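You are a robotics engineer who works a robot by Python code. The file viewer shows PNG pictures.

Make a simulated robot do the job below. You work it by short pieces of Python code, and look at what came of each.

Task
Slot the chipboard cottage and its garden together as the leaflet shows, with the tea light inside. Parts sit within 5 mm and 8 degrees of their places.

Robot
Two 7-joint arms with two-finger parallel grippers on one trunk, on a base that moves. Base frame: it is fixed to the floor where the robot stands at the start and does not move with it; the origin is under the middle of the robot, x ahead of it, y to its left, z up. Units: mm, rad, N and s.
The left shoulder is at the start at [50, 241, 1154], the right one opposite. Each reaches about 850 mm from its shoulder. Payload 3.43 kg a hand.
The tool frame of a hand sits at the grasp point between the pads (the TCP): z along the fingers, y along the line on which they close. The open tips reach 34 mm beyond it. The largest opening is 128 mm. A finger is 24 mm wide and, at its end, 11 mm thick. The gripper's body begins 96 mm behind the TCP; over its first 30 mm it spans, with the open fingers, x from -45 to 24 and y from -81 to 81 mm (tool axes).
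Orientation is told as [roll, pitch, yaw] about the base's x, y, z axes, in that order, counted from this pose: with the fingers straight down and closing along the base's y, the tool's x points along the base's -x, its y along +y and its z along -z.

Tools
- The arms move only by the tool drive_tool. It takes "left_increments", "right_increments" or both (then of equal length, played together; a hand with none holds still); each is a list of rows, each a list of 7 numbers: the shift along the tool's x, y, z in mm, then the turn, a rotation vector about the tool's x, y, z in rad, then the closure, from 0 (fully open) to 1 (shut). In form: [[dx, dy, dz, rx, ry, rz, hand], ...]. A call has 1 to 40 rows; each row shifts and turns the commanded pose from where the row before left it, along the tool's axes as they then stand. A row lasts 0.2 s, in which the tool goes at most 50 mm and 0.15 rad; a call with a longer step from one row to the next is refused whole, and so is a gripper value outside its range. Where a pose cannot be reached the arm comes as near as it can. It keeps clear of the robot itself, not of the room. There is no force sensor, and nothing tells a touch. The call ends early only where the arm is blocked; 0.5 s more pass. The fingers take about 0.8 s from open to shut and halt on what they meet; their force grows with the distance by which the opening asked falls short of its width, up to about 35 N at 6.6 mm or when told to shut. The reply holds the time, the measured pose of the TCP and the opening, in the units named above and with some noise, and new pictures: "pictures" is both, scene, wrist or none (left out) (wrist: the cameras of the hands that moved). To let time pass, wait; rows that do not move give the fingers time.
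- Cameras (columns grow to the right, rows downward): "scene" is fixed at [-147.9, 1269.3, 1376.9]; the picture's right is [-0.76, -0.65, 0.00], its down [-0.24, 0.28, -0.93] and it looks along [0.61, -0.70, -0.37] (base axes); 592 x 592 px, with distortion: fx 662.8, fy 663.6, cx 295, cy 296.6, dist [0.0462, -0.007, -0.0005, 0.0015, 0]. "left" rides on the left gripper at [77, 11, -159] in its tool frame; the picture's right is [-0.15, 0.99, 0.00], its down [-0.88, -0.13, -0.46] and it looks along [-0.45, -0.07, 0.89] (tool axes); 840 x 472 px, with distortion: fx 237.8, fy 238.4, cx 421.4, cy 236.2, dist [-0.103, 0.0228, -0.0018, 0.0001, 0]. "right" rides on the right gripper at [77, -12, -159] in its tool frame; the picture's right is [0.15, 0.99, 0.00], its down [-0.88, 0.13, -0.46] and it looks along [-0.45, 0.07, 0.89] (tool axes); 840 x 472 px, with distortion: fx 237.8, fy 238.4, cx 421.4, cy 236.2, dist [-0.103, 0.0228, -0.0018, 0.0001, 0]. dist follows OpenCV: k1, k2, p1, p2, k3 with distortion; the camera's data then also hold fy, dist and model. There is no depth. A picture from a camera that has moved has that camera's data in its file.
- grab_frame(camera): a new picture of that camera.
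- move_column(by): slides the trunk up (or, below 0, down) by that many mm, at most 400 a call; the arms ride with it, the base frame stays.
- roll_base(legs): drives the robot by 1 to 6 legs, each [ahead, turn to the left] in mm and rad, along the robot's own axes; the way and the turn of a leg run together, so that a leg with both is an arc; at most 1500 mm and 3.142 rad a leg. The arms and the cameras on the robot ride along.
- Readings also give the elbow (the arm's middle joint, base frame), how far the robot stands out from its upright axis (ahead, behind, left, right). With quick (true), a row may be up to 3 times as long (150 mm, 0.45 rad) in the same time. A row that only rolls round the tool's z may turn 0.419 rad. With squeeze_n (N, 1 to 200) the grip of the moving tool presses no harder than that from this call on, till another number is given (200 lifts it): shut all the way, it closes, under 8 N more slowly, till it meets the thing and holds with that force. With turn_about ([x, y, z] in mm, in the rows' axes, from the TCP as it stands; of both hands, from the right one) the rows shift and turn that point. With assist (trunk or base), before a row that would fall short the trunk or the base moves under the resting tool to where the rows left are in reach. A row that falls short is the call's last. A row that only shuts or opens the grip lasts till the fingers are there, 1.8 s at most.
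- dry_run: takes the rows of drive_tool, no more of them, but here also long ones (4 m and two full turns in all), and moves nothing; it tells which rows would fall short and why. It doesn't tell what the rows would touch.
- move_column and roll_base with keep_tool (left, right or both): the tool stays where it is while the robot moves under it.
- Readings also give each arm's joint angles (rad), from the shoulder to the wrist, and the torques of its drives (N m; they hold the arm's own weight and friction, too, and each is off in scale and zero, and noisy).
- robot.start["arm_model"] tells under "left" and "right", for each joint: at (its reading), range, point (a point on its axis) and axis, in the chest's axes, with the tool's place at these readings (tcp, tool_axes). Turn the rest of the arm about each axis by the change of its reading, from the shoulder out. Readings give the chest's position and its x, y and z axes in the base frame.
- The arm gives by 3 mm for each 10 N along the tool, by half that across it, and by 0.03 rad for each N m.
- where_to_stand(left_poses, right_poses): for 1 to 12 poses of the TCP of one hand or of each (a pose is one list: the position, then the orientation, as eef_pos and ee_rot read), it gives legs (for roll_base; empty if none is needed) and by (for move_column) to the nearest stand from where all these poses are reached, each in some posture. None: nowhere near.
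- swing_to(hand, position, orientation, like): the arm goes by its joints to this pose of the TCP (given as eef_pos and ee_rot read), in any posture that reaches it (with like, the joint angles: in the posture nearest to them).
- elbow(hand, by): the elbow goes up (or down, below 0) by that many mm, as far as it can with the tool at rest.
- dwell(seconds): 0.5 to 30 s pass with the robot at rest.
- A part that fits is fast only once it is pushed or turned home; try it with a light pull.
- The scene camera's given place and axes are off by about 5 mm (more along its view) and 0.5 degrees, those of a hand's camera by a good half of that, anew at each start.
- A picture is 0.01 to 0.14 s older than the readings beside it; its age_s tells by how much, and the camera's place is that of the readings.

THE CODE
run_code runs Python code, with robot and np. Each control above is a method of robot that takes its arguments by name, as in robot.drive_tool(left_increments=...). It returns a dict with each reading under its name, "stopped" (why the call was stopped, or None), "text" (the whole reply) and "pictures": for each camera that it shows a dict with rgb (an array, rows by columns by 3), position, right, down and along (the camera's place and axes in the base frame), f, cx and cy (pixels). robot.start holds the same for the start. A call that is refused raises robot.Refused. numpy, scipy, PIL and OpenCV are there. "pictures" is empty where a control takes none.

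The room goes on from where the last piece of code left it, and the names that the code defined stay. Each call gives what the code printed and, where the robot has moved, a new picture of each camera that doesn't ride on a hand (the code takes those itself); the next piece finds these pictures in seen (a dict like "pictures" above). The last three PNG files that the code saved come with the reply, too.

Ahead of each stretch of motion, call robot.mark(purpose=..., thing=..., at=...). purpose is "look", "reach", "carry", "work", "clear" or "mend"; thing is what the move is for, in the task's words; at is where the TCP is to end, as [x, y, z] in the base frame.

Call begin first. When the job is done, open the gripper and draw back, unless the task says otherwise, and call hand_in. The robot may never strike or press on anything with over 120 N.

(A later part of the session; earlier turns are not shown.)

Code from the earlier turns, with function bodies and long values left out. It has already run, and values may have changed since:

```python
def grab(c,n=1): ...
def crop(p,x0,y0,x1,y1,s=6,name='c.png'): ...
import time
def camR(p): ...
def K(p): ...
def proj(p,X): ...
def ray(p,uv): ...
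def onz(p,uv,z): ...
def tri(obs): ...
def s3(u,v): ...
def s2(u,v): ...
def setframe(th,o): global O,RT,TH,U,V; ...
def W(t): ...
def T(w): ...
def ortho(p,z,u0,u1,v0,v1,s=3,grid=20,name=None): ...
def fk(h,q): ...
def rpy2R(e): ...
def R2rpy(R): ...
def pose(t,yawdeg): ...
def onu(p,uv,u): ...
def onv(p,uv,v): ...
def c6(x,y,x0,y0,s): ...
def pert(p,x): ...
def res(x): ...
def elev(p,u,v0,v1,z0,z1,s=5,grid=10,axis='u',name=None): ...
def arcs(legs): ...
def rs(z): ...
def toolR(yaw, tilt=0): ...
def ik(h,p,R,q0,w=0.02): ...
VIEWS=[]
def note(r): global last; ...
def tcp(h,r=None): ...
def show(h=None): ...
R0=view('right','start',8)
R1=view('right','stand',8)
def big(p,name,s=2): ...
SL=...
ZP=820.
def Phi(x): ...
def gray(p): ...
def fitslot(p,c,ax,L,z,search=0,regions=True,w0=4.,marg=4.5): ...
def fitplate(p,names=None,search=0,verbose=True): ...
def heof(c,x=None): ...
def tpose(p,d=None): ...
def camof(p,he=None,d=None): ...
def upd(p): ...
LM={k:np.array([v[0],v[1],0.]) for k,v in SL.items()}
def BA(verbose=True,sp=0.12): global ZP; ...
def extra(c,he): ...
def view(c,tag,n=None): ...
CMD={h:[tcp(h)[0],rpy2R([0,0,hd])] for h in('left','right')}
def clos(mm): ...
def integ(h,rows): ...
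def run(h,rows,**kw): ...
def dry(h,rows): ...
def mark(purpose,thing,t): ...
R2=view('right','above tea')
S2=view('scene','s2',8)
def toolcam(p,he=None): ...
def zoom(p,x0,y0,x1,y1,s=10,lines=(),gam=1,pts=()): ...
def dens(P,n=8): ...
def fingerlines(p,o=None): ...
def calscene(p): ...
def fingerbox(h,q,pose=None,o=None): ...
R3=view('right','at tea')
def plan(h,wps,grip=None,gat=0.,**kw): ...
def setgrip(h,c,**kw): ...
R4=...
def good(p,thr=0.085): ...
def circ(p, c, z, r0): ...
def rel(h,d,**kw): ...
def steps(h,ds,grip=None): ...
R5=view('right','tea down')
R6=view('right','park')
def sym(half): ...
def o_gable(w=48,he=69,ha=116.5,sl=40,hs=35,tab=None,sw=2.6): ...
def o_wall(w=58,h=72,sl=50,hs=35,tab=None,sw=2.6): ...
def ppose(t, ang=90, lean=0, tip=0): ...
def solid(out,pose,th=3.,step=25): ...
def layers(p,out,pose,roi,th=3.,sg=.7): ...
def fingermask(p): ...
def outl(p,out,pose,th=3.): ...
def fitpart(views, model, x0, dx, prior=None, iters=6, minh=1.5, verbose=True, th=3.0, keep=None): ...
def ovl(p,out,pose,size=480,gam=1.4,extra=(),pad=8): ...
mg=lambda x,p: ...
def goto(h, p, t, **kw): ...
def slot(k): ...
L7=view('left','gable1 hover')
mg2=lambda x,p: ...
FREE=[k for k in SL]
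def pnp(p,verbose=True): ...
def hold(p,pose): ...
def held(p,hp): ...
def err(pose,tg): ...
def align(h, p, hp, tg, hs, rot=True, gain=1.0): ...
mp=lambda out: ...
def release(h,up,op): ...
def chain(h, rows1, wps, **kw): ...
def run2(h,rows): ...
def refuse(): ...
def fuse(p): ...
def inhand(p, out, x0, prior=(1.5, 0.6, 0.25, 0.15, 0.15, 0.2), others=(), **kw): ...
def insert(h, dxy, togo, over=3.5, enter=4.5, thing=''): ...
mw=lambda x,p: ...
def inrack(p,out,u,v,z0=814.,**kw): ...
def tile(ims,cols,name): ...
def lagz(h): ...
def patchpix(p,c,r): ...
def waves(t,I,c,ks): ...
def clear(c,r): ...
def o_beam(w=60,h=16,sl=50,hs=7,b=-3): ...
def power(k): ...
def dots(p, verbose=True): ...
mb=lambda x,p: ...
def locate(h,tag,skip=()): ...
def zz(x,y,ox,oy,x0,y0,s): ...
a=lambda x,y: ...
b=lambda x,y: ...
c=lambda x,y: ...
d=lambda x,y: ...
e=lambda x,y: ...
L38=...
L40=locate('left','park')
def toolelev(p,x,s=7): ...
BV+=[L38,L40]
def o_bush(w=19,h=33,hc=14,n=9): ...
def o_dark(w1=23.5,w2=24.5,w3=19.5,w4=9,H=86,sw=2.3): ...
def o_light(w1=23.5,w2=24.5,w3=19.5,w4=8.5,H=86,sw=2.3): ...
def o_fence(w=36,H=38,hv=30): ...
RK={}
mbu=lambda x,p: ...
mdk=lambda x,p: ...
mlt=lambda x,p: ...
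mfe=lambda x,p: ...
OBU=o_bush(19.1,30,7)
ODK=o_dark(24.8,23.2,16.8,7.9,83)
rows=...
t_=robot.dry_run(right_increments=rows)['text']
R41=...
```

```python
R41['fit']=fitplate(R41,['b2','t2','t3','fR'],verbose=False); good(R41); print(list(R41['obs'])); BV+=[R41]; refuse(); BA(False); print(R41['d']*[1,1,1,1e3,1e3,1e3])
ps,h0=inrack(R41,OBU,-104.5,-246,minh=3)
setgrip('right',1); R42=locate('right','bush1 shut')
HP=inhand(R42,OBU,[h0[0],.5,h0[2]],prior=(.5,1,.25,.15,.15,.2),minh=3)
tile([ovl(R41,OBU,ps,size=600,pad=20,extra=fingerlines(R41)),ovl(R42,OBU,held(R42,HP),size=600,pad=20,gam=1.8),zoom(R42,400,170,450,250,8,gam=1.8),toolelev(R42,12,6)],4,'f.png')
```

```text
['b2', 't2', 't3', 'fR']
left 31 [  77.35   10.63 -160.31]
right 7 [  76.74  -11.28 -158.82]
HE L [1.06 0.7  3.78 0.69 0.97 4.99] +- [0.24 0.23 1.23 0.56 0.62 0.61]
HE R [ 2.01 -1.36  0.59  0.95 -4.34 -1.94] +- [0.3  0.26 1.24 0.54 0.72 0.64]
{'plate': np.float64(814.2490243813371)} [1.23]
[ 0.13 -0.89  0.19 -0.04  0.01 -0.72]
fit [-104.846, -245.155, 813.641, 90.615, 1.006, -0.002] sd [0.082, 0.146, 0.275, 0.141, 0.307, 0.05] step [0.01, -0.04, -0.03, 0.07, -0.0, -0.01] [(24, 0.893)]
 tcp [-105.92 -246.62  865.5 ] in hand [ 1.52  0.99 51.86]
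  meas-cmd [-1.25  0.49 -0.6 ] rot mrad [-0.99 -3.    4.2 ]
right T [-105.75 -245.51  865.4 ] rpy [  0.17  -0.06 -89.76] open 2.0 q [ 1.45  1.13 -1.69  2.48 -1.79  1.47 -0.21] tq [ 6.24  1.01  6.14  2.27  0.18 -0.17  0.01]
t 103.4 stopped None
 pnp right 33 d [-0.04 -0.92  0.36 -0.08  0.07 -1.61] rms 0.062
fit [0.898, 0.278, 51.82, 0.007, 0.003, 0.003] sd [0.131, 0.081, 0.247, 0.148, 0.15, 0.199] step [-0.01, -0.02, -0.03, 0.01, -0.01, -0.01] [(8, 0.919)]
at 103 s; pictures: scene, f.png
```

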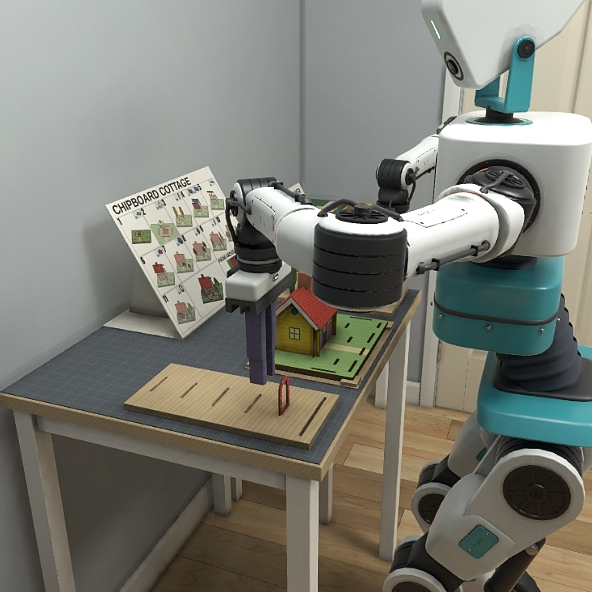

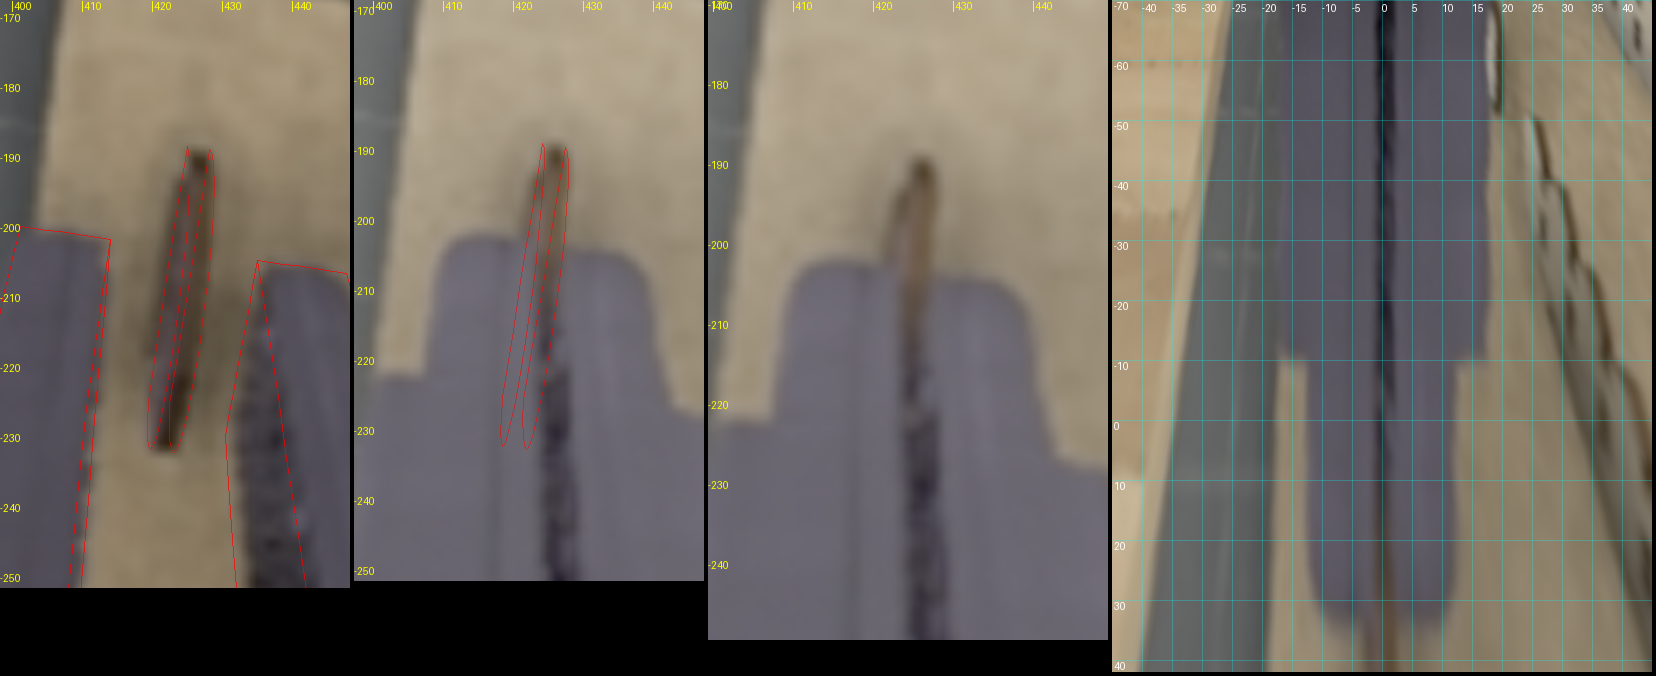

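```python
ZR=ZP-2.4; ZS=ZP+0.9; cen=(LM['gL']+LM['gR']+LM['wF']+LM['wB'])[:2]/4
for p in VIEWS:
    if 'tp_c' in p and not any(p is q for q in BV):
        upd(p)
S2['position']=S2['position']-[0,0,2.17]; calscene(S2)
print(ZP,{k:slot(k).round(2).tolist()[:2] for k in FREE})
ps,h0=inrack(R41,OBU,-104.5,-246,ZR,minh=3)
HP=inhand(R42,OBU,[h0[0],.3,h0[2]],prior=(.4,1,.25,.15,.15,.2),minh=3)
def hoverpose(hp,tg,yaw,hh):
    R=toolR(yaw); return tg[0]+[0,0,hh]-R@hp[0], R
TG=ppose([*slot('b1')[:2],ZS],-89.97); ph,Rh=hoverpose(HP,TG,-90,12.5); c0=CMD['right'][0]
mark('carry','bush',T(ph)-[0,0,12.5])
rows=plan('right',[(c0+[0,0,45],Rh),(W([-100,-90,908]),Rh),(ph+[0,0,28],Rh),(ph,Rh)],v=32,blend=30,vend=5)
run('right',rows); time.sleep(.3)
R43=locate('right','bush1 hover',['b1']); L43=locate('left','bush1 hover',['b1']); dp,_=err(held(R43,HP),TG)
def slotl(p,k):
    u,v,ax,L=SL[k]; h=np.array([2.65,2.65,0]); h[ax]=L/2+.6
    return (proj(p,W(slot(k)+dens(h*np.array([[1,1,0],[-1,1,0],[-1,-1,0],[1,-1,0],[1,1,0]])))),(0,255,255,160))
big(R43,'r.png')
tile([ovl(R43,OBU,held(R43,HP),size=600,pad=22,gam=1.8,extra=[slotl(R43,'b1')]),ovl(L43,OBU,held(R43,HP),size=600,pad=22,gam=1.8,extra=[slotl(L43,'b1')])],4,'f.png')
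```

```text
['gL', 'gR', 'wF', 'wB', 'fFL', 'arch', 'b1', 't1', 't2', 't3'] [-6.69  5.93  5.16  7.99  2.95 -4.39] 0.04564323094089793
814.2490243813371 {'fL': [-73.05, 96.18], 'fR': [-72.65, -147.94], 'fFL': [-118.03, 62.04], 'fFR': [-117.8, -63.99], 'arch': [-117.92, -0.99], 'b1': [-80.85, -41.96], 'b2': [-117.66, -127.98], 't1': [-85.03, 56.1], 't2': [-56.69, -103.89], 't3': [23.32, -115.78]}
fit [-104.663, -245.969, 811.817, 90.466, 0.854, 0.005] sd [0.08, 0.152, 0.273, 0.142, 0.299, 0.05] step [0.03, 0.1, 0.19, -0.02, -0.22, 0.01] [(23, 0.896)]
 tcp [-105.92 -246.62  865.5 ] in hand [ 0.71  1.17 53.68]
fit [0.386, 0.402, 53.632, 0.013, -0.002, 0.007] sd [0.132, 0.085, 0.243, 0.148, 0.15, 0.199] step [-0.01, -0.0, -0.0, 0.0, 0.0, -0.0] [(8, 0.919)]
  meas-cmd [-0.78 -0.64 -0.68] rot mrad [-1.  -2.   4.2]
right T [-82.04 -42.99 880.6 ] rpy [  0.11  -0.06 -89.76] open 2.0 q [ 1.5   0.32 -1.66  2.1  -1.69  1.51  0.22] tq [10.09  0.44  7.16  1.03  0.03 -0.38  0.01]
t 106.0 stopped None
 pnp right 22 d [-0.4   0.29  1.32 -0.39  0.06  0.41] rms 0.069
 pnp left 29 d [ 0.15 -0.39  0.28 -0.68 -0.17 -0.55] rms 0.066
 to go [  1.     0.1  -12.91] mrad [ 0.49  2.64 -3.69]
at 106 s; pictures: scene, r.png, f.png
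```

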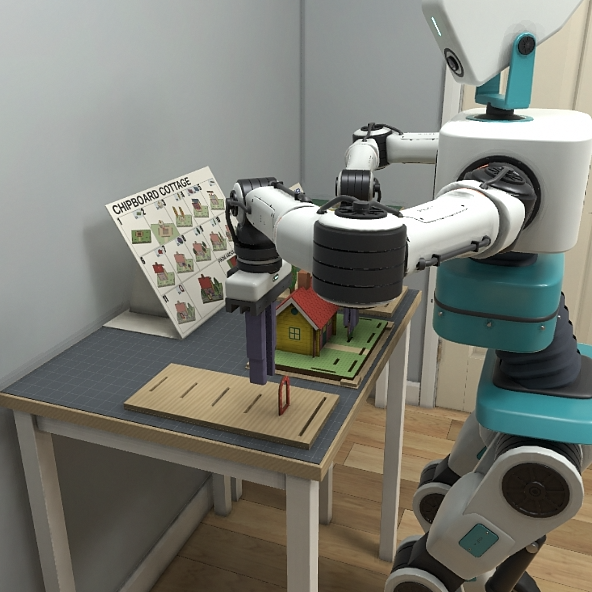

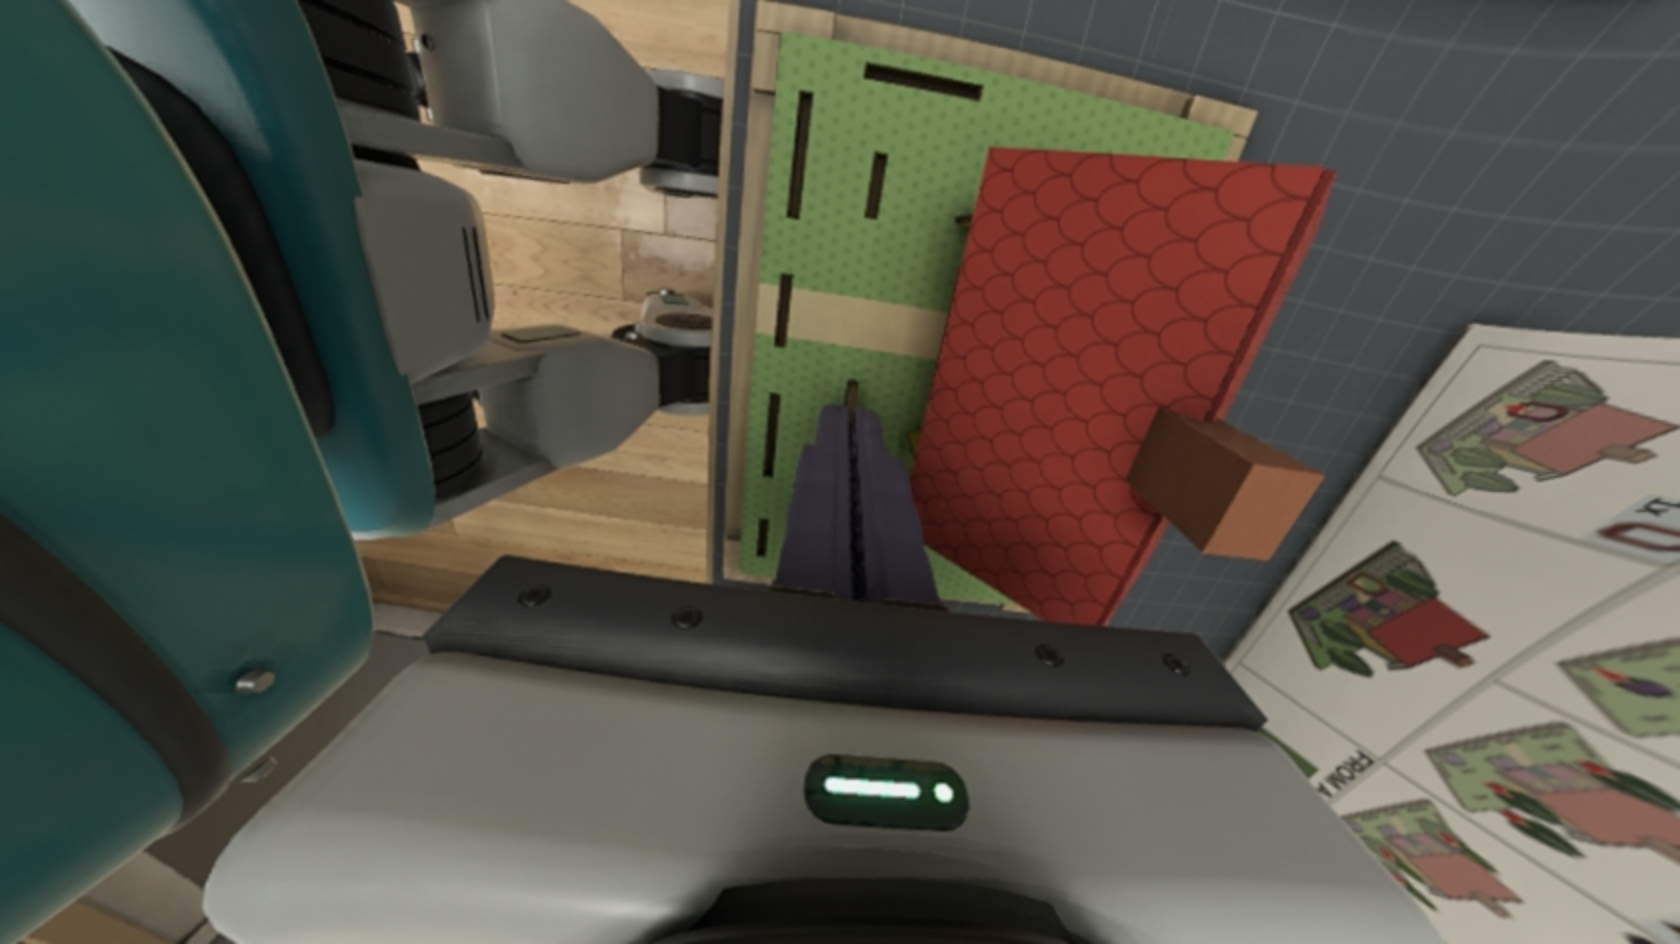

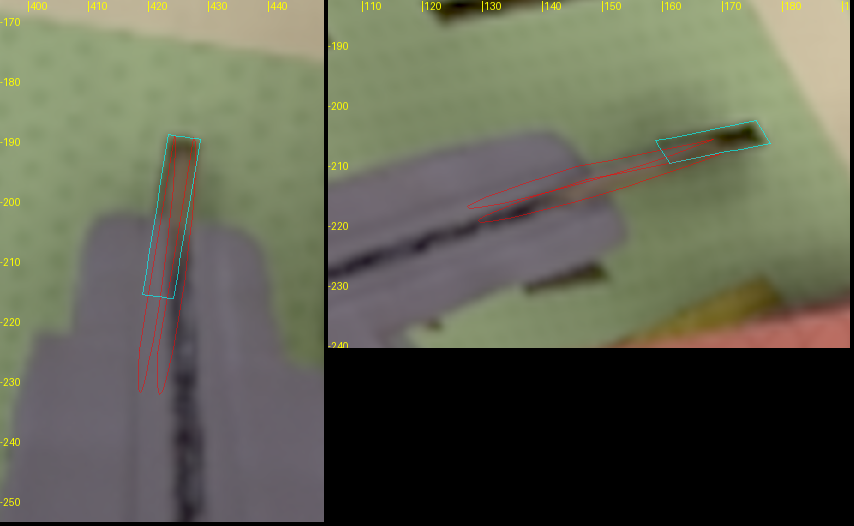

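```python
def place(h,hp,tg,k,p,tolA=.55,tolL=.9,over=1.8):
    ax=SL[k][2]
    for it in range(4):
        dp,_=err(held(p,hp),tg)
        if abs(dp[1-ax])<tolA and abs(dp[ax])<tolL:
            if not insert(h,dp[:2],-dp[2],over=over): return None
            q=locate(h,k+' in',[k]); dq,_=err(held(q,hp),tg); return q if abs(dq[2])<1.5 else None
        if it==3 or np.abs(dp[:2]).max()>4: print('not converged'); return None
        dz=-max(0,min(3,-dp[2]-10.9)); run(h,steps(h,[[dp[0],dp[1],dz]])); time.sleep(.15)
        p=locate(h,k+' hover%d'%it,[k])
mark('work','bush',T(ph)-[0,0,12.5])
q=place('right',HP,TG,'b1',R43); print(q is not None)
```

```text
to go [  1.     0.1  -12.91] mrad [ 0.49  2.64 -3.69]
  meas-cmd [-1.25  0.45  0.33] rot mrad [-1.  -2.   4.2]
right T [-81.51 -41.8  879.6 ] rpy [  0.11  -0.06 -89.76] open 2.0 q [ 1.5   0.32 -1.67  2.1  -1.69  1.51  0.22] tq [10.03 -0.11  7.13  1.06  0.   -0.29  0.01]
t 106.5 stopped None
 pnp right 22 d [ 0.04 -0.18  0.08 -0.53 -0.05  0.56] rms 0.067
 to go [ -0.01  -0.16 -10.89] mrad [ 1.37  2.56 -3.99]
  meas-cmd [-0.93 -0.03  1.22] rot mrad [-1.  -2.   4.2]
right T [-81.21 -42.44 874.1 ] rpy [  0.11  -0.06 -89.76] open 2.0 q [ 1.49  0.31 -1.68  2.09 -1.71  1.5   0.22] tq [ 9.82 -0.32  7.11  1.04  0.03 -0.33 -0.01]
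t 107.4 stopped None
 lag 1.2 (was 0.3) dtq -0.21
  meas-cmd [-0.69 -0.86  1.92] rot mrad [-0.99 -3.    4.2 ]
right T [-80.97 -43.26 868.5 ] rpy [  0.17  -0.06 -89.76] open 2.0 q [ 1.48  0.32 -1.68  2.09 -1.72  1.49  0.22] tq [ 8.9   0.32  6.45  1.16 -0.15 -0.37 -0.01]
t 108.2 stopped None
 pnp right 21 d [-0.33  0.33  0.29 -0.29  0.01  0.85] rms 0.077
 to go [-0.07  0.66 -0.06] mrad [ 1.31  2.78 -3.76]
True
at 108 s; pictures: scene
```

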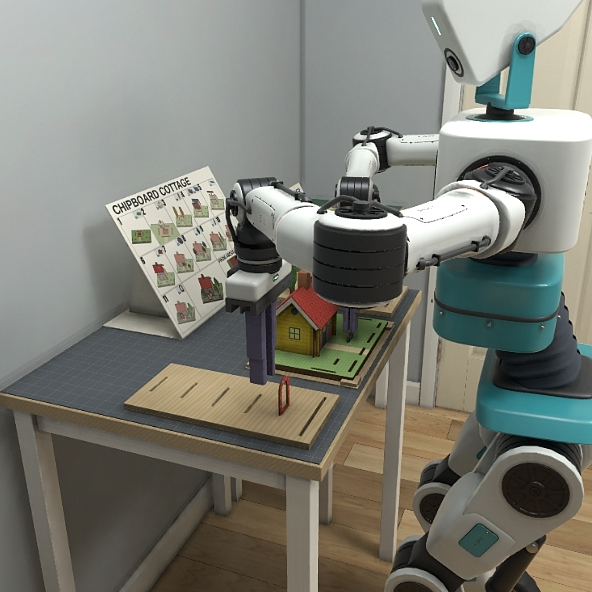

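```python
FREE.remove('b1'); BIAS={'right':np.array([-1.0,0,0.]),'left':np.array([.3,.6,.5])}
def WB(h,t): return W(np.array(t,float)-BIAS[h])
c0=T(CMD['right'][0]); Rh=toolR(-90)
mark('clear','bush',c0+[0,0,40]); run('right',release('right',1.5,9))
mark('reach','bush',[-104.5,-336.3,864])
rows=plan('right',[(W(c0+[-1,0,42]),Rh),(W([-103,-150,912]),Rh),(WB('right',[-104.5,-336.3,905]),Rh),(WB('right',[-104.5,-336.3,864]),Rh)],v=38,blend=30,vend=6,grip=clos(18),gat=.35)
run('right',rows); time.sleep(.2)
R44=view('right','at bush2 open'); ps,h0=inrack(R44,OBU,-104.5,-336.3,ZR,minh=3)
L44=locate('left','b1 alone'); S44=view('scene','s44')
tile([ovl(R44,OBU,ps,size=500,pad=20),ovl(L44,OBU,TG,size=500,pad=14,gam=1.6),ovl(S44,OBU,TG,size=500,pad=14,gam=1.3)],3,'f.png')
```

```text
meas-cmd [-0.6  -0.89  0.32] rot mrad [-0.99 -3.    4.2 ]
right T [-80.87 -43.3  868.4 ] rpy [  0.17  -0.06 -89.76] open 9.4 q [ 1.48  0.32 -1.68  2.09 -1.72  1.49  0.22] tq [10.47 -0.37  7.45  1.03  0.08 -0.21 -0.01]
t 109.1 stopped None
  meas-cmd [-2.25 -1.03  0.2 ] rot mrad [3.99 5.01 3.21]
right T [-105.75 -337.33  864.2 ] rpy [ -0.29   0.23 -89.82] open 17.5 q [ 1.43  1.49 -1.65  2.44 -1.75  1.44 -0.61] tq [ 4.3   1.03  6.47  1.38  0.04 -0.29  0.01]
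t 112.0 stopped None
fit [-104.452, -336.655, 811.721, 90.478, 0.782, 0.002] sd [0.099, 0.151, 0.271, 0.187, 0.343, 0.05] step [-0.05, 0.1, 0.15, -0.03, 0.14, 0.0] [(24, 0.867)]
 tcp [-105.33 -337.    864.2 ] in hand [ 0.15  1.08 52.48]
 pnp left 33 d [ 0.09 -0.36  0.34 -0.75 -0.18 -0.19] rms 0.047
at 112 s; pictures: scene, f.png
```

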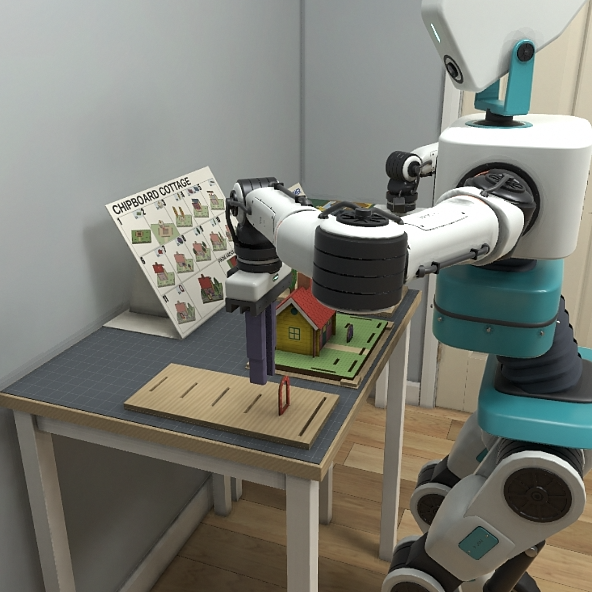

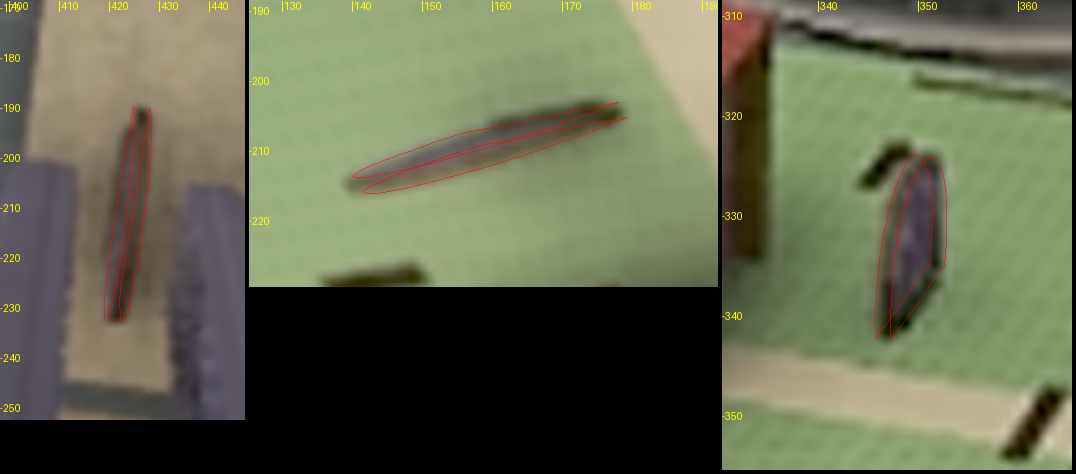

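```python
Y0={'right':.3,'left':.15}
def grasp(h,out,h0,tag,minh=3):
    setgrip(h,1); p=view(h,tag+' shut')
    assert 0.8<last[h+'_opening']<4, 'no part'
    hp=inhand(p,out,[h0[0],Y0[h],h0[2]],prior=(.3,.2,.2,.1,.1,.15),minh=minh); return hp
def carry(h,hp,tg,yaw,via,thing,hh=12.2,above=30,v=34):
    ph,Rh=hoverpose(hp,tg,yaw,hh); mark('carry',thing,T(ph)-[0,0,hh]); ph=ph-RT@BIAS[h]
    rows=plan(h,via+[(ph+[0,0,above],Rh),(ph,Rh)],v=v,w=.14,blend=30,vend=5); run(h,rows); time.sleep(.3); return T(ph)-[0,0,hh]
HP=grasp('right',OBU,h0,'bush2'); TG=ppose([*slot('b2')[:2],ZS],-89.97); c0=CMD['right'][0]; Rh=toolR(-90)
e_=carry('right',HP,TG,-90,[(c0+[0,0,42],Rh)],'bush',above=26)
R45=locate('right','bush2 hover',['b2']); mark('work','bush',e_)
q=place('right',HP,TG,'b2',R45); print(q is not None)
tile([ovl(R45,OBU,held(R45,HP),size=500,pad=22,gam=1.8,extra=[slotl(R45,'b2')])]+([ovl(q,OBU,TG,size=500,pad=22,gam=1.8)] if q else []),4,'f.png')
```

```text
meas-cmd [-2.03 -1.    0.4 ] rot mrad [3.99 5.01 3.21]
right T [-105.53 -337.3   864.4 ] rpy [ -0.29   0.23 -89.82] open 1.9 q [ 1.43  1.49 -1.65  2.44 -1.75  1.44 -0.61] tq [ 4.08  0.74  5.63  1.37  0.14 -0.23  0.02]
t 112.6 stopped None
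fit [-0.066, 0.436, 52.435, 0.016, 0.003, 0.018] sd [0.19, 0.096, 0.197, 0.1, 0.1, 0.149] step [0.01, -0.03, -0.03, 0.01, -0.0, 0.0] [(6, 0.874)]
  meas-cmd [-1.01 -0.34  0.52] rot mrad [3.99 5.01 3.21]
right T [-118.11 -128.25  880.3 ] rpy [ -0.29   0.23 -89.82] open 1.8 q [ 1.49  0.62 -1.65  2.4  -1.7   1.53  0.21] tq [ 8.76 -0.42  6.49  0.81  0.07 -0.26 -0.03]
t 115.3 stopped None
 pnp right 43 d [-0.36 -0.51  0.64 -0.09 -0.03 -0.33] rms 0.068
 to go [  0.67   0.47 -13.18] mrad [-3.32 -4.07 -2.26]
  meas-cmd [-0.4  -1.68  0.19] rot mrad [2.99 5.   3.21]
right T [-116.82 -129.13  877.7 ] rpy [ -0.29   0.17 -89.82] open 1.8 q [ 1.49  0.62 -1.65  2.4  -1.71  1.53  0.21] tq [ 8.4  -0.53  6.3   0.97  0.06 -0.36  0.  ]
t 115.8 stopped None
 pnp right 41 d [-0.37  0.88  0.65  0.07 -0.06 -0.35] rms 0.075
 to go [ -0.89   0.04 -11.  ] mrad [-2.21 -4.87 -2.79]
  meas-cmd [ 0.08 -0.19  0.99] rot mrad [3.99 5.01 3.21]
right T [-117.24 -127.6   878.4 ] rpy [ -0.29   0.23 -89.82] open 1.8 q [ 1.49  0.62 -1.65  2.4  -1.71  1.53  0.21] tq [ 8.17  0.61  5.95  1.34  0.   -0.29  0.04]
t 116.2 stopped None
 pnp right 43 d [-0.48 -0.88  0.3  -0.14 -0.17 -0.31] rms 0.069
 to go [  0.11   0.3  -11.13] mrad [-3.19 -4.53 -2.97]
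  meas-cmd [-0.96 -1.02  1.71] rot mrad [2.99 5.   3.21]
right T [-118.17 -128.12  872.5 ] rpy [ -0.29   0.17 -89.82] open 1.9 q [ 1.48  0.62 -1.67  2.39 -1.73  1.52  0.21] tq [ 8.19 -0.25  6.11  1.29 -0.03 -0.39 -0.02]
t 117.4 stopped None
 lag 1.7 (was 1.0) dtq 0.02
  meas-cmd [-0.26 -0.84  2.21] rot mrad [4.   3.01 3.21]
right T [-117.47 -127.95  866.7 ] rpy [ -0.17   0.23 -89.82] open 1.9 q [ 1.46  0.62 -1.68  2.39 -1.75  1.52  0.21] tq [ 6.91  0.23  4.93  1.06 -0.13 -0.49  0.04]
t 118.1 stopped None
 pnp right 40 d [-0.73 -0.32  0.55 -0.11 -0.07 -0.38] rms 0.068
 to go [ 0.48 -0.23  0.07] mrad [-3.   -3.27 -3.07]
True
at 118 s; pictures: scene, f.png
```

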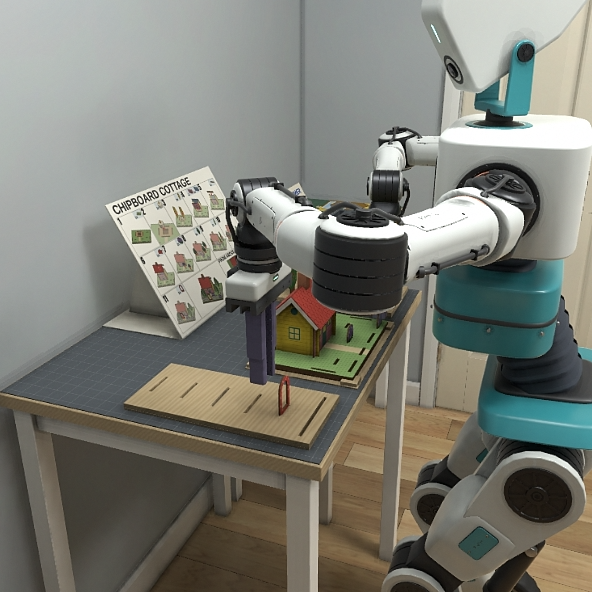

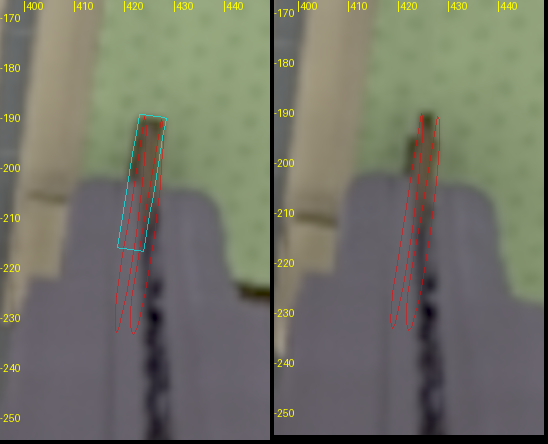

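```python
def place(h,hp,tg,k,p,tolA=.75,tolL=1.1,over=1.8):
    ax=SL[k][2]
    for it in range(4):
        dp,_=err(held(p,hp),tg)
        if abs(dp[1-ax])<tolA and abs(dp[ax])<tolL:
            if not insert(h,dp[:2]*.55,-dp[2],over=over): return None
            q=locate(h,k+' in',[k]); dq,_=err(held(q,hp),tg); return q if abs(dq[2])<1.5 else None
        if it==3 or np.abs(dp[:2]).max()>4: print('not converged'); return None
        dz=-max(0,min(3,-dp[2]-10.9)); run(h,steps(h,[[dp[0]*.75,dp[1]*.75,dz]])); time.sleep(.15)
        p=locate(h,k+' hover%d'%it,[k])
FREE.remove('b2'); c0=T(CMD['right'][0]); Rh=toolR(-90); zt=ZR+89
mark('clear','bush',c0+[0,0,40]); run('right',release('right',1.5,18))
mark('reach','dark tree',[60.4,-246,zt])
rows=plan('right',[(W(c0+[0,0,45]),Rh),(WB('right',[20,-220,950]),Rh),(WB('right',[60.4,-246,950]),Rh),(WB('right',[60.4,-246,zt]),Rh)],v=38,blend=36,vend=6)
run('right',rows); time.sleep(.2)
R46=locate('right','at d1 open'); ps,h0=inrack(R46,ODK,60.4,-246,ZR,minh=3)
# refine the tree outlines with the corrected heights
mdk=lambda x,p:(o_dark(*x[2:8]),ppose([x[0],x[1],ZR],90,0,0))
xd,_=fitpart([R46,R41,R42,R44,R4,R6],mdk,[60.4,-246,24.8,23.2,16.8,7.9,83,2.3],[.3]*8,prior=[2,2,1,1,1,1,2,.5],iters=8,minh=4)
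mlt=lambda x,p:(o_light(*x[2:8]),ppose([x[0],x[1],ZR-8],90,0,0))
xl,_=fitpart([R46,R41,R42,R44],mlt,[180.6,-336,24.8,23.2,16.8,7.9,83,2.3],[.3]*8,prior=[2,2,1,1,1,1,2,.5],iters=8,minh=12)
tile([ovl(R46,ODK,ps,size=600,pad=20),ovl(R41,*mdk(xd,0),size=600,gam=1.7),ovl(R44,*mlt(xl,0),size=600,gam=1.7)],3,'f.png')
```

```text
meas-cmd [-1.3  -0.47 -0.39] rot mrad [3.99 5.01 3.21]
right T [-118.51 -127.58  865.6 ] rpy [ -0.29   0.23 -89.82] open 18.1 q [ 1.46  0.62 -1.68  2.39 -1.75  1.52  0.21] tq [ 8.84 -0.15  6.13  1.65  0.06 -0.28  0.04]
t 119.0 stopped None
  meas-cmd [ 0.27 -0.06  0.95] rot mrad [2.99 4.01 5.21]
right T [  61.67 -246.06  901.8 ] rpy [ -0.23   0.17 -89.7 ] open 18.1 q [ 1.52  0.87 -1.57  1.85 -1.61  1.54 -0.59] tq [11.1   0.59  7.43  0.67 -0.07 -0.33  0.07]
t 121.5 stopped None
 pnp right 25 d [-0.17 -0.84 -0.1  -0.2   0.22 -1.06] rms 0.070
fit [60.622, -245.884, 811.847, 89.916, -0.4, -0.032] sd [0.057, 0.109, 0.211, 0.08, 0.07, 0.049] step [0.03, -0.11, -0.18, 0.11, -0.03, 0.03] [(40, 0.934)]
 tcp [  61.33 -246.66  901.81] in hand [ 0.51 -0.31 89.96]
fit [60.557, -245.894, 25.87, 22.676, 16.991, 7.669, 83.204, 1.926] sd [0.012, 0.01, 0.067, 0.019, 0.02, 0.025, 0.028, 0.016] step [0.01, -0.01, 0.07, -0.03, -0.01, 0.0, -0.01, 0.0] [(38, 0.928), (102, 0.824), (102, 0.831), (139, 0.635), (143, 0.845), (20, 0.845)]
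fit [181.661, -336.42, 24.748, 23.613, 17.005, 7.947, 83.027, 2.836] sd [0.044, 0.015, 0.299, 0.024, 0.018, 0.013, 0.023, 0.265] step [0.0, -0.0, 0.05, 0.02, -0.0, -0.04, 0.01, 0.0] [(22, 0.677), (33, 0.954), (29, 0.962), (103, 0.548)]
at 122 s; pictures: scene, f.png
```

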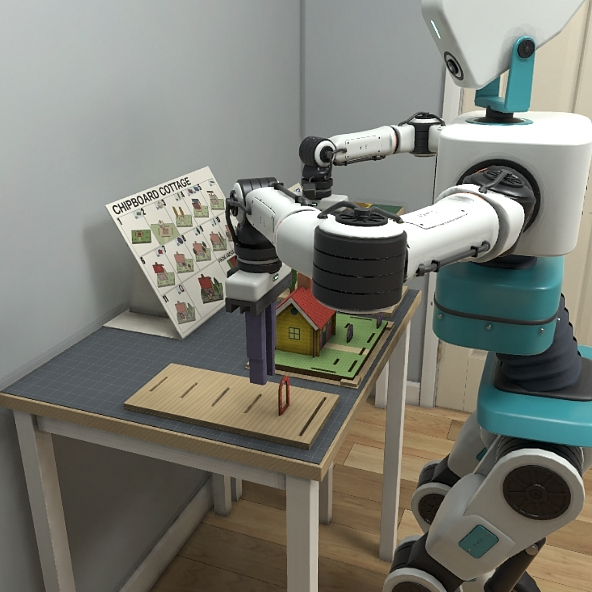

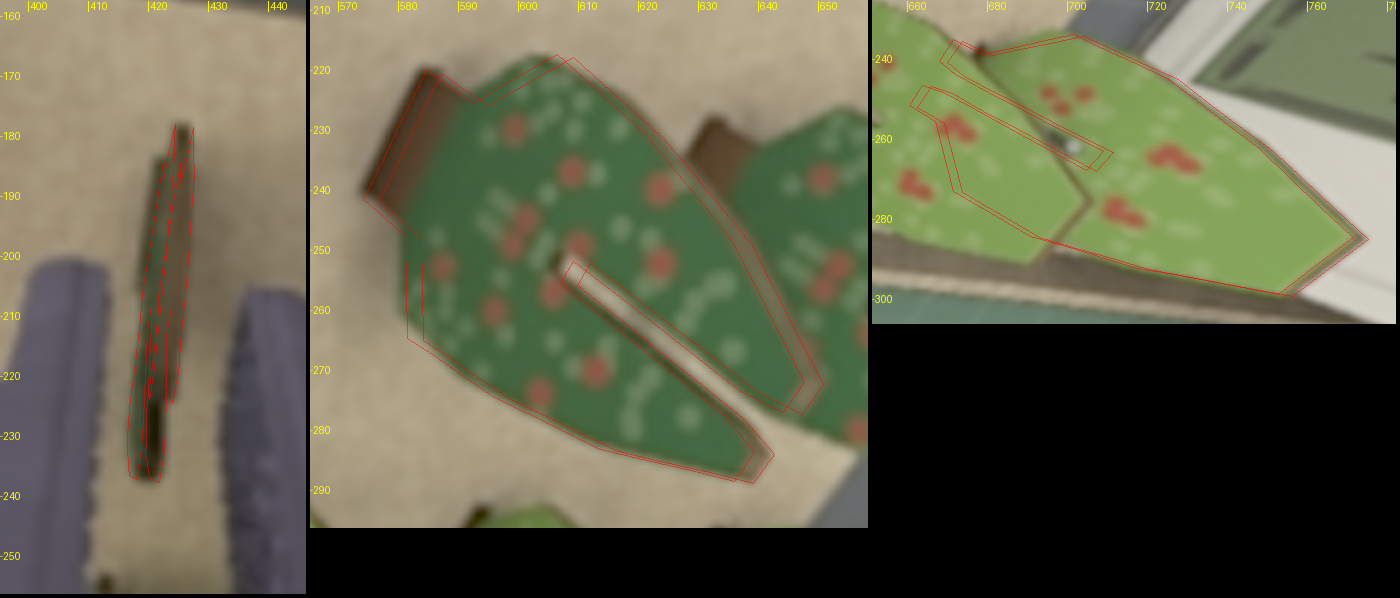

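```python
def o_dark(w0=23.6,h0=20.5,w1=24.6,w2=22.7,w3=17,w4=7.7,H=83.2,sw=2.0): return sym([[12.5,0],[12.5,12],[w0,h0],[w1,33],[w2,45],[w3,65],[w4,H],[sw+1.5,H],[sw,H-5],[sw,43]])
def o_light(w0=23.6,h0=20.5,w1=24.6,w2=22.9,w3=17,w4=7.8,H=83,sw=2.0): return sym([[sw,43],[sw,5],[sw+1.5,0],[11,0],[11,10],[w0,h0],[w1,33],[w2,45],[w3,65],[w4,H]])
mdk=lambda x,p:(o_dark(*x[2:6]),ppose([x[0],x[1],ZR],90,0,0))
xd,_=fitpart([R46,R41,R42,R4,R6],mdk,[60.5,-245.9,23.6,20.5,24.6,22.7],[.3]*6,prior=[2,2,1,2,1,1],iters=7,minh=4)
ODK=o_dark(*xd[2:6]); OLT=o_light(*xd[2:6])
ps,h0=inrack(R46,ODK,60.5,-245.9,ZR,minh=3)
HP=grasp('right',ODK,h0,'d1'); TG=ppose([*slot('t1')[:2],ZS],-89.97); c0=CMD['right'][0]
e_=carry('right',HP,TG,-90,[(c0+[0,0,58],Rh),(W([-96,-150,958]),Rh),(W([-96,20,958]),Rh)],'dark tree',above=36,v=38)
R47=locate('right','d1 hover',['t1']); L47=locate('left','d1 hover',['t1']); err(held(R47,HP),TG)
tile([ovl(R47,ODK,held(R47,HP),size=600,pad=22,gam=1.8,extra=[slotl(R47,'t1')]),ovl(L47,ODK,held(R47,HP),size=700,pad=22,gam=1.8,extra=[slotl(L47,'t1')])],4,'f.png')
```

```text
fit [60.47, -245.794, 23.467, 18.564, 24.798, 22.781] sd [0.011, 0.009, 0.044, 0.092, 0.027, 0.023] step [-0.0, 0.0, -0.0, 0.0, 0.01, -0.03] [(38, 0.943), (105, 0.885), (101, 0.891), (140, 0.857), (18, 0.911)]
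fit [60.607, -245.525, 812.746, 90.001, -0.494, 0.009] sd [0.048, 0.108, 0.213, 0.081, 0.061, 0.048] step [-0.0, 0.1, 0.23, 0.04, -0.03, 0.01] [(39, 0.94)]
 tcp [  61.33 -246.66  901.81] in hand [ 0.87 -0.33 89.07]
  meas-cmd [-0.05 -0.37  0.95] rot mrad [3.   4.   2.21]
right T [  61.35 -246.37  901.8 ] rpy [ -0.23   0.17 -89.87] open 2.4 q [ 1.52  0.87 -1.57  1.85 -1.61  1.54 -0.59] tq [11.19 -0.62  8.09  0.48  0.04 -0.29  0.02]
t 122.1 stopped None
fit [1.046, 0.193, 89.093, 0.126, -0.012, -0.094] sd [0.112, 0.072, 0.195, 0.092, 0.099, 0.146] step [0.01, -0.0, -0.02, -0.01, -0.02, 0.02] [(14, 0.879)]
  meas-cmd [ 0.85 -0.35  1.66] rot mrad [3.   4.   2.21]
right T [-83.37  54.7  918.1 ] rpy [ -0.23   0.17 -89.87] open 2.4 q [ 1.6  -0.   -1.61  1.82 -1.55  1.52  0.26] tq [10.32  0.13  7.8   0.59  0.01 -0.37  0.03]
t 125.7 stopped None
 pnp right 18 d [-1.34 -0.3  -0.58 -0.18  0.16  0.31] rms 0.085
 pnp left 24 d [ 0.01 -0.33  0.44 -0.91 -0.05 -0.22] rms 0.073
 to go [ -0.01  -0.15 -12.95] mrad [-2.64 -4.42 -3.59]
at 126 s; pictures: scene, f.png
```

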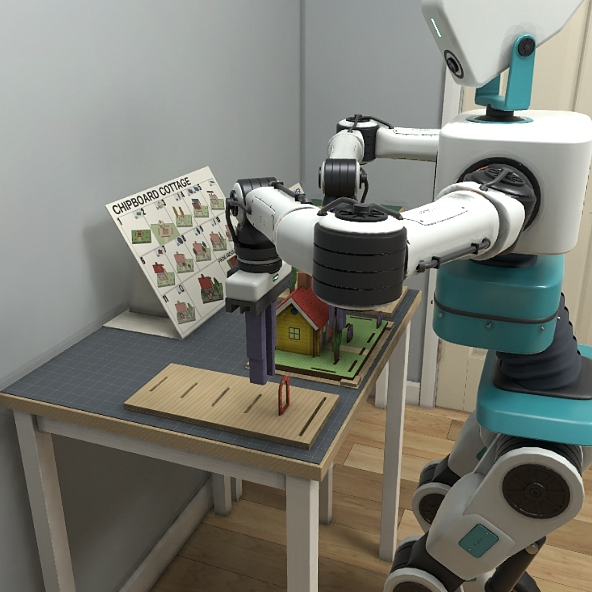

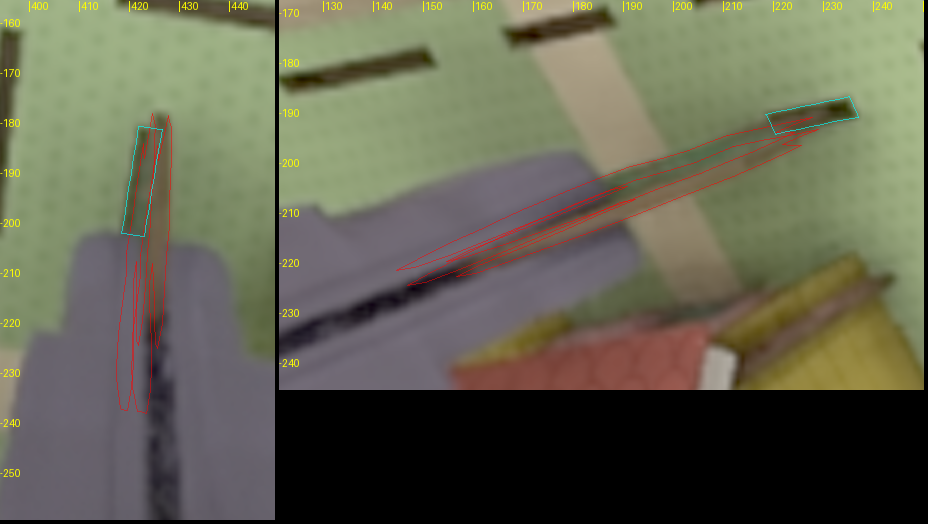

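```python
def inrack(p,out,u,v,z0,**kw):
    x,_=fitpart([p],mp(out),[u,v,z0,90,0.0,0],[.3]*6,prior=[2,2,.05,.3,.5,.05],iters=8,**{'minh':3,**kw}); ps=mp(out)(x,0)[1]
    h=hold(p,ps); print(' tcp',T(tpose(p)[0]),'in hand',h[0]); return ps,h[0]
HP=(np.array([.8,.2,89.9]),HP[1]); mark('work','dark tree',e_)
q=place('right',HP,TG,'t1',R47)
if q is not None:
    FREE.remove('t1'); c0=T(CMD['right'][0])
    mark('clear','dark tree',c0+[0,0,48]); run('right',release('right',1.5,15))
    mark('reach','dark tree',[120.6,-246,zt])
    rows=plan('right',[(W(c0+[0,0,52]),Rh),(W([-92,-110,958]),Rh),(WB('right',[120.6,-246,955]),Rh),(WB('right',[120.6,-246,zt]),Rh)],v=40,blend=34,vend=6,grip=clos(19),gat=.4)
    run('right',rows); time.sleep(.2)
    R48=locate('right','at d2 open'); ps,h0=inrack(R48,ODK,120.6,-246,ZR); L48=locate('left','t1 alone'); S48=view('scene','s48')
    tile([ovl(R48,ODK,ps,size=550,pad=20),ovl(L48,ODK,TG,size=700,pad=14,gam=1.6),ovl(S48,ODK,TG,size=550,pad=14,gam=1.3)],3,'f.png')
```

```text
to go [ -0.02   0.09 -12.14] mrad [-2.64 -4.42 -3.59]
  meas-cmd [-0.48 -1.2   0.8 ] rot mrad [4.  0.  2.2]
right T [-84.71  53.9  909.6 ] rpy [  0.     0.23 -89.87] open 2.4 q [ 1.59 -0.   -1.63  1.83 -1.57  1.51  0.26] tq [10.56  0.07  7.48  1.04  0.3  -0.43  0.03]
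t 126.7 stopped None
 lag 0.8 (was 1.7) dtq 0.24
  meas-cmd [-0.45  0.38  2.6 ] rot mrad [1.99 3.01 5.21]
right T [-84.68  55.48 905.1 ] rpy [ -0.17   0.11 -89.7 ] open 2.4 q [ 1.58 -0.   -1.64  1.82 -1.58  1.5   0.26] tq [ 9.71 -0.18  7.23  0.87  0.05 -0.43 -0.02]
t 127.7 stopped None
 pnp right 17 d [-0.31 -0.7  -0.69 -0.05  0.01 -0.18] rms 0.074
 to go [0.12 0.34 0.58] mrad [-1.13 -4.36 -4.82]
  meas-cmd [-0.55  0.41  1.1 ] rot mrad [2.99 3.01 5.21]
right T [-84.77  55.51 905.1 ] rpy [ -0.17   0.17 -89.7 ] open 15.3 q [ 1.58 -0.   -1.64  1.82 -1.58  1.5   0.26] tq [10.18  0.65  7.49  0.62  0.07 -0.32 -0.04]
t 128.6 stopped None
  meas-cmd [-0.55 -1.25  0.15] rot mrad [-3.   2.  -0.8]
right T [ 121.05 -247.25  901.  ] rpy [ -0.11  -0.17 -90.05] open 19.2 q [ 1.52  0.74 -1.57  1.58 -1.61  1.54 -0.73] tq [12.41  0.71  7.78  0.84  0.05 -0.34  0.04]
t 132.2 stopped None
 pnp right 22 d [-0.1  -0.2   0.17 -0.02  0.3  -0.68] rms 0.072
fit [120.699, -245.813, 811.863, 90.209, -0.425, -0.004] sd [0.038, 0.048, 0.048, 0.064, 0.047, 0.047] step [0.06, 0.03, 0.03, -0.07, -0.08, -0.01] [(40, 0.938)]
 tcp [ 120.71 -247.35  901.33] in hand [ 1.74  0.17 89.46]
 pnp left 26 d [ 0.09 -0.4   0.38 -0.68 -0.18 -0.18] rms 0.059
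at 132 s; pictures: scene, f.png
```

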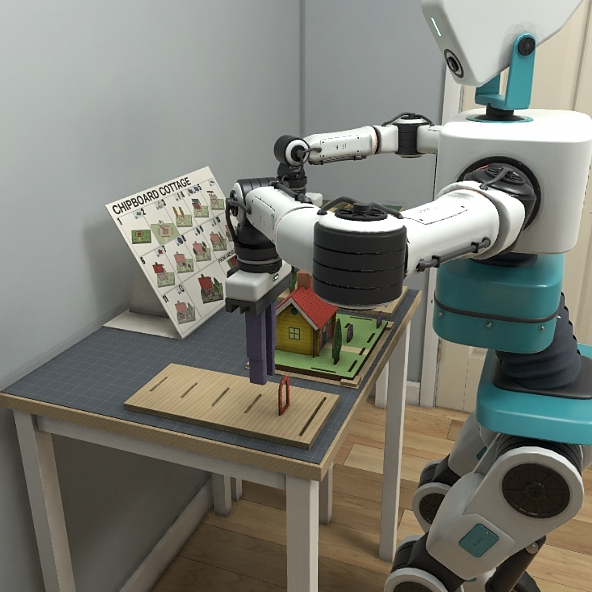

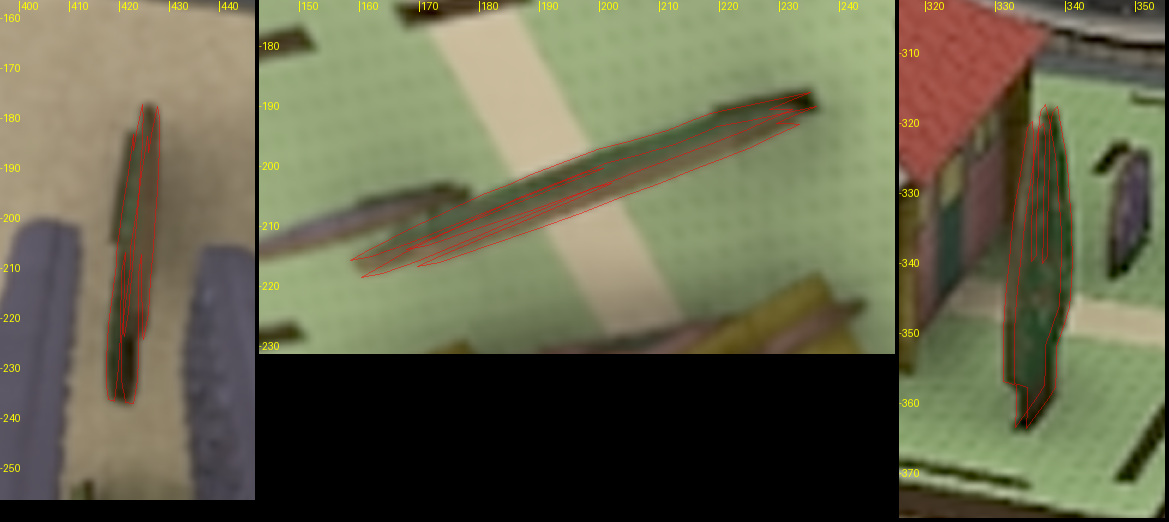

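```python
HP=grasp('right',ODK,h0,'d2'); TG=ppose([*slot('t2')[:2],ZS],-89.97); c0=CMD['right'][0]
e_=carry('right',HP,TG,-90,[(c0+[0,0,56],Rh)],'dark tree',above=36,v=38)
R49=locate('right','d2 hover',['t2']); mark('work','dark tree',e_)
q=place('right',HP,TG,'t2',R49)
if q is not None:
    FREE.remove('t2'); c0=T(CMD['right'][0])
    mark('clear','dark tree',c0+[0,0,48]); run('right',release('right',1.5,19))
    mark('reach','dark tree',[180.8,-246,zt])
    rows=plan('right',[(W(c0+[0,0,54]),Rh),(WB('right',[180.8,-246,955]),Rh),(WB('right',[180.8,-246,zt]),Rh)],v=40,blend=34,vend=6)
    run('right',rows); time.sleep(.2)
    R50=locate('right','at d3 open'); ps,h0=inrack(R50,ODK,180.8,-246,ZR); S50=view('scene','s50'); big(R50,'r.png')
    tile([ovl(R49,ODK,held(R49,HP),size=550,pad=22,gam=1.8,extra=[slotl(R49,'t2')]),ovl(R50,ODK,ps,size=550,pad=20),ovl(S50,ODK,TG,size=550,pad=14,gam=1.3)],3,'f.png')
```

```text
meas-cmd [-0.66 -0.36  0.95] rot mrad [-3.   2.  -0.8]
right T [ 120.94 -246.36  901.8 ] rpy [ -0.11  -0.17 -90.05] open 2.3 q [ 1.52  0.75 -1.57  1.58 -1.61  1.54 -0.73] tq [13.08 -0.09  8.01  0.64  0.11 -0.25 -0.03]
t 133.0 stopped None
fit [2.134, 0.209, 89.509, 0.058, -0.019, 0.002] sd [0.115, 0.075, 0.196, 0.094, 0.099, 0.148] step [0.02, -0.01, 0.01, -0.0, 0.01, 0.05] [(13, 0.887)]
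  meas-cmd [-1.58 -1.49  1.04] rot mrad [-3.   2.  -0.8]
right T [ -57.48 -107.51  917.9 ] rpy [ -0.11  -0.17 -90.05] open 2.3 q [ 1.58  0.55 -1.56  2.17 -1.55  1.58  0.06] tq [10.45  0.39  7.47  0.81  0.05 -0.39 -0.03]
t 135.5 stopped None
 pnp right 35 d [-0.89  0.23  0.11  0.24  0.05 -0.51] rms 0.096
 to go [  1.55   1.47 -13.36] mrad [ 3.39 -3.08  1.93]
  meas-cmd [-2.3   1.07  0.4 ] rot mrad [-3.   2.  -0.8]
right T [ -57.03 -103.85  914.8 ] rpy [ -0.11  -0.17 -90.05] open 2.3 q [ 1.58  0.55 -1.57  2.17 -1.56  1.58  0.05] tq [ 9.64  0.28  6.72  0.31  0.03 -0.37 -0.06]
t 136.2 stopped None
 pnp right 33 d [ 1.05 -0.66  0.58  0.04 -0.25 -0.04] rms 0.097
 to go [ -0.65  -0.25 -10.96] mrad [ 2.85 -2.84  1.08]
  meas-cmd [-0.77 -0.27 -0.03] rot mrad [-3.   2.  -0.8]
right T [ -55.86 -105.33  907.9 ] rpy [ -0.11  -0.17 -90.05] open 2.3 q [ 1.57  0.55 -1.58  2.17 -1.58  1.57  0.06] tq [10.14 -0.49  7.04  0.72  0.07 -0.3  -0.06]
t 137.2 stopped None
 lag -0.0 (was 0.4) dtq 0.50
  meas-cmd [-1.35 -1.33  3.47] rot mrad [-5.   2.  -0.8]
right T [ -56.44 -106.39  905.1 ] rpy [ -0.11  -0.29 -90.05] open 2.3 q [ 1.56  0.55 -1.58  2.17 -1.59  1.56  0.06] tq [ 8.05 -0.43  5.72  0.62 -0.13 -0.49 -0.01]
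t 138.0 stopped None
 pnp right 32 d [-0.07  0.06  0.09  0.16 -0.11 -0.04] rms 0.092
 to go [ 0.08  0.02 -0.5 ] mrad [ 3.85 -2.85  1.96]
  meas-cmd [ 0.16  0.26 -0.23] rot mrad [-5.   2.  -0.8]
right T [ -54.93 -104.8   902.9 ] rpy [ -0.11  -0.29 -90.05] open 19.5 q [ 1.56  0.55 -1.58  2.16 -1.59  1.56  0.06] tq [10.46  0.68  7.36  0.76  0.04 -0.34  0.06]
t 138.9 stopped None
  meas-cmd [ 0.5  -1.61 -0.45] rot mrad [-1.   0.  -0.8]
right T [ 182.3  -247.61  900.4 ] rpy [  0.    -0.06 -90.05] open 19.5 q [ 1.54  0.59 -1.56  1.26 -1.6   1.55 -0.9 ] tq [14.36  0.47  7.23  0.73  0.03 -0.34  0.01]
t 141.6 stopped None
 pnp right 16 d [-0.87 -0.55  0.77 -0.12  0.6  -0.34] rms 0.071
fit [180.701, -245.815, 811.85, 90.243, -0.271, -0.044] sd [0.043, 0.05, 0.049, 0.08, 0.055, 0.048] step [0.13, 0.07, 0.06, -0.2, -0.17, -0.07] [(39, 0.911)]
 tcp [ 181.03 -247.97  901.38] in hand [ 2.2  -0.29 89.53]
at 142 s; pictures: scene, r.png, f.png
```

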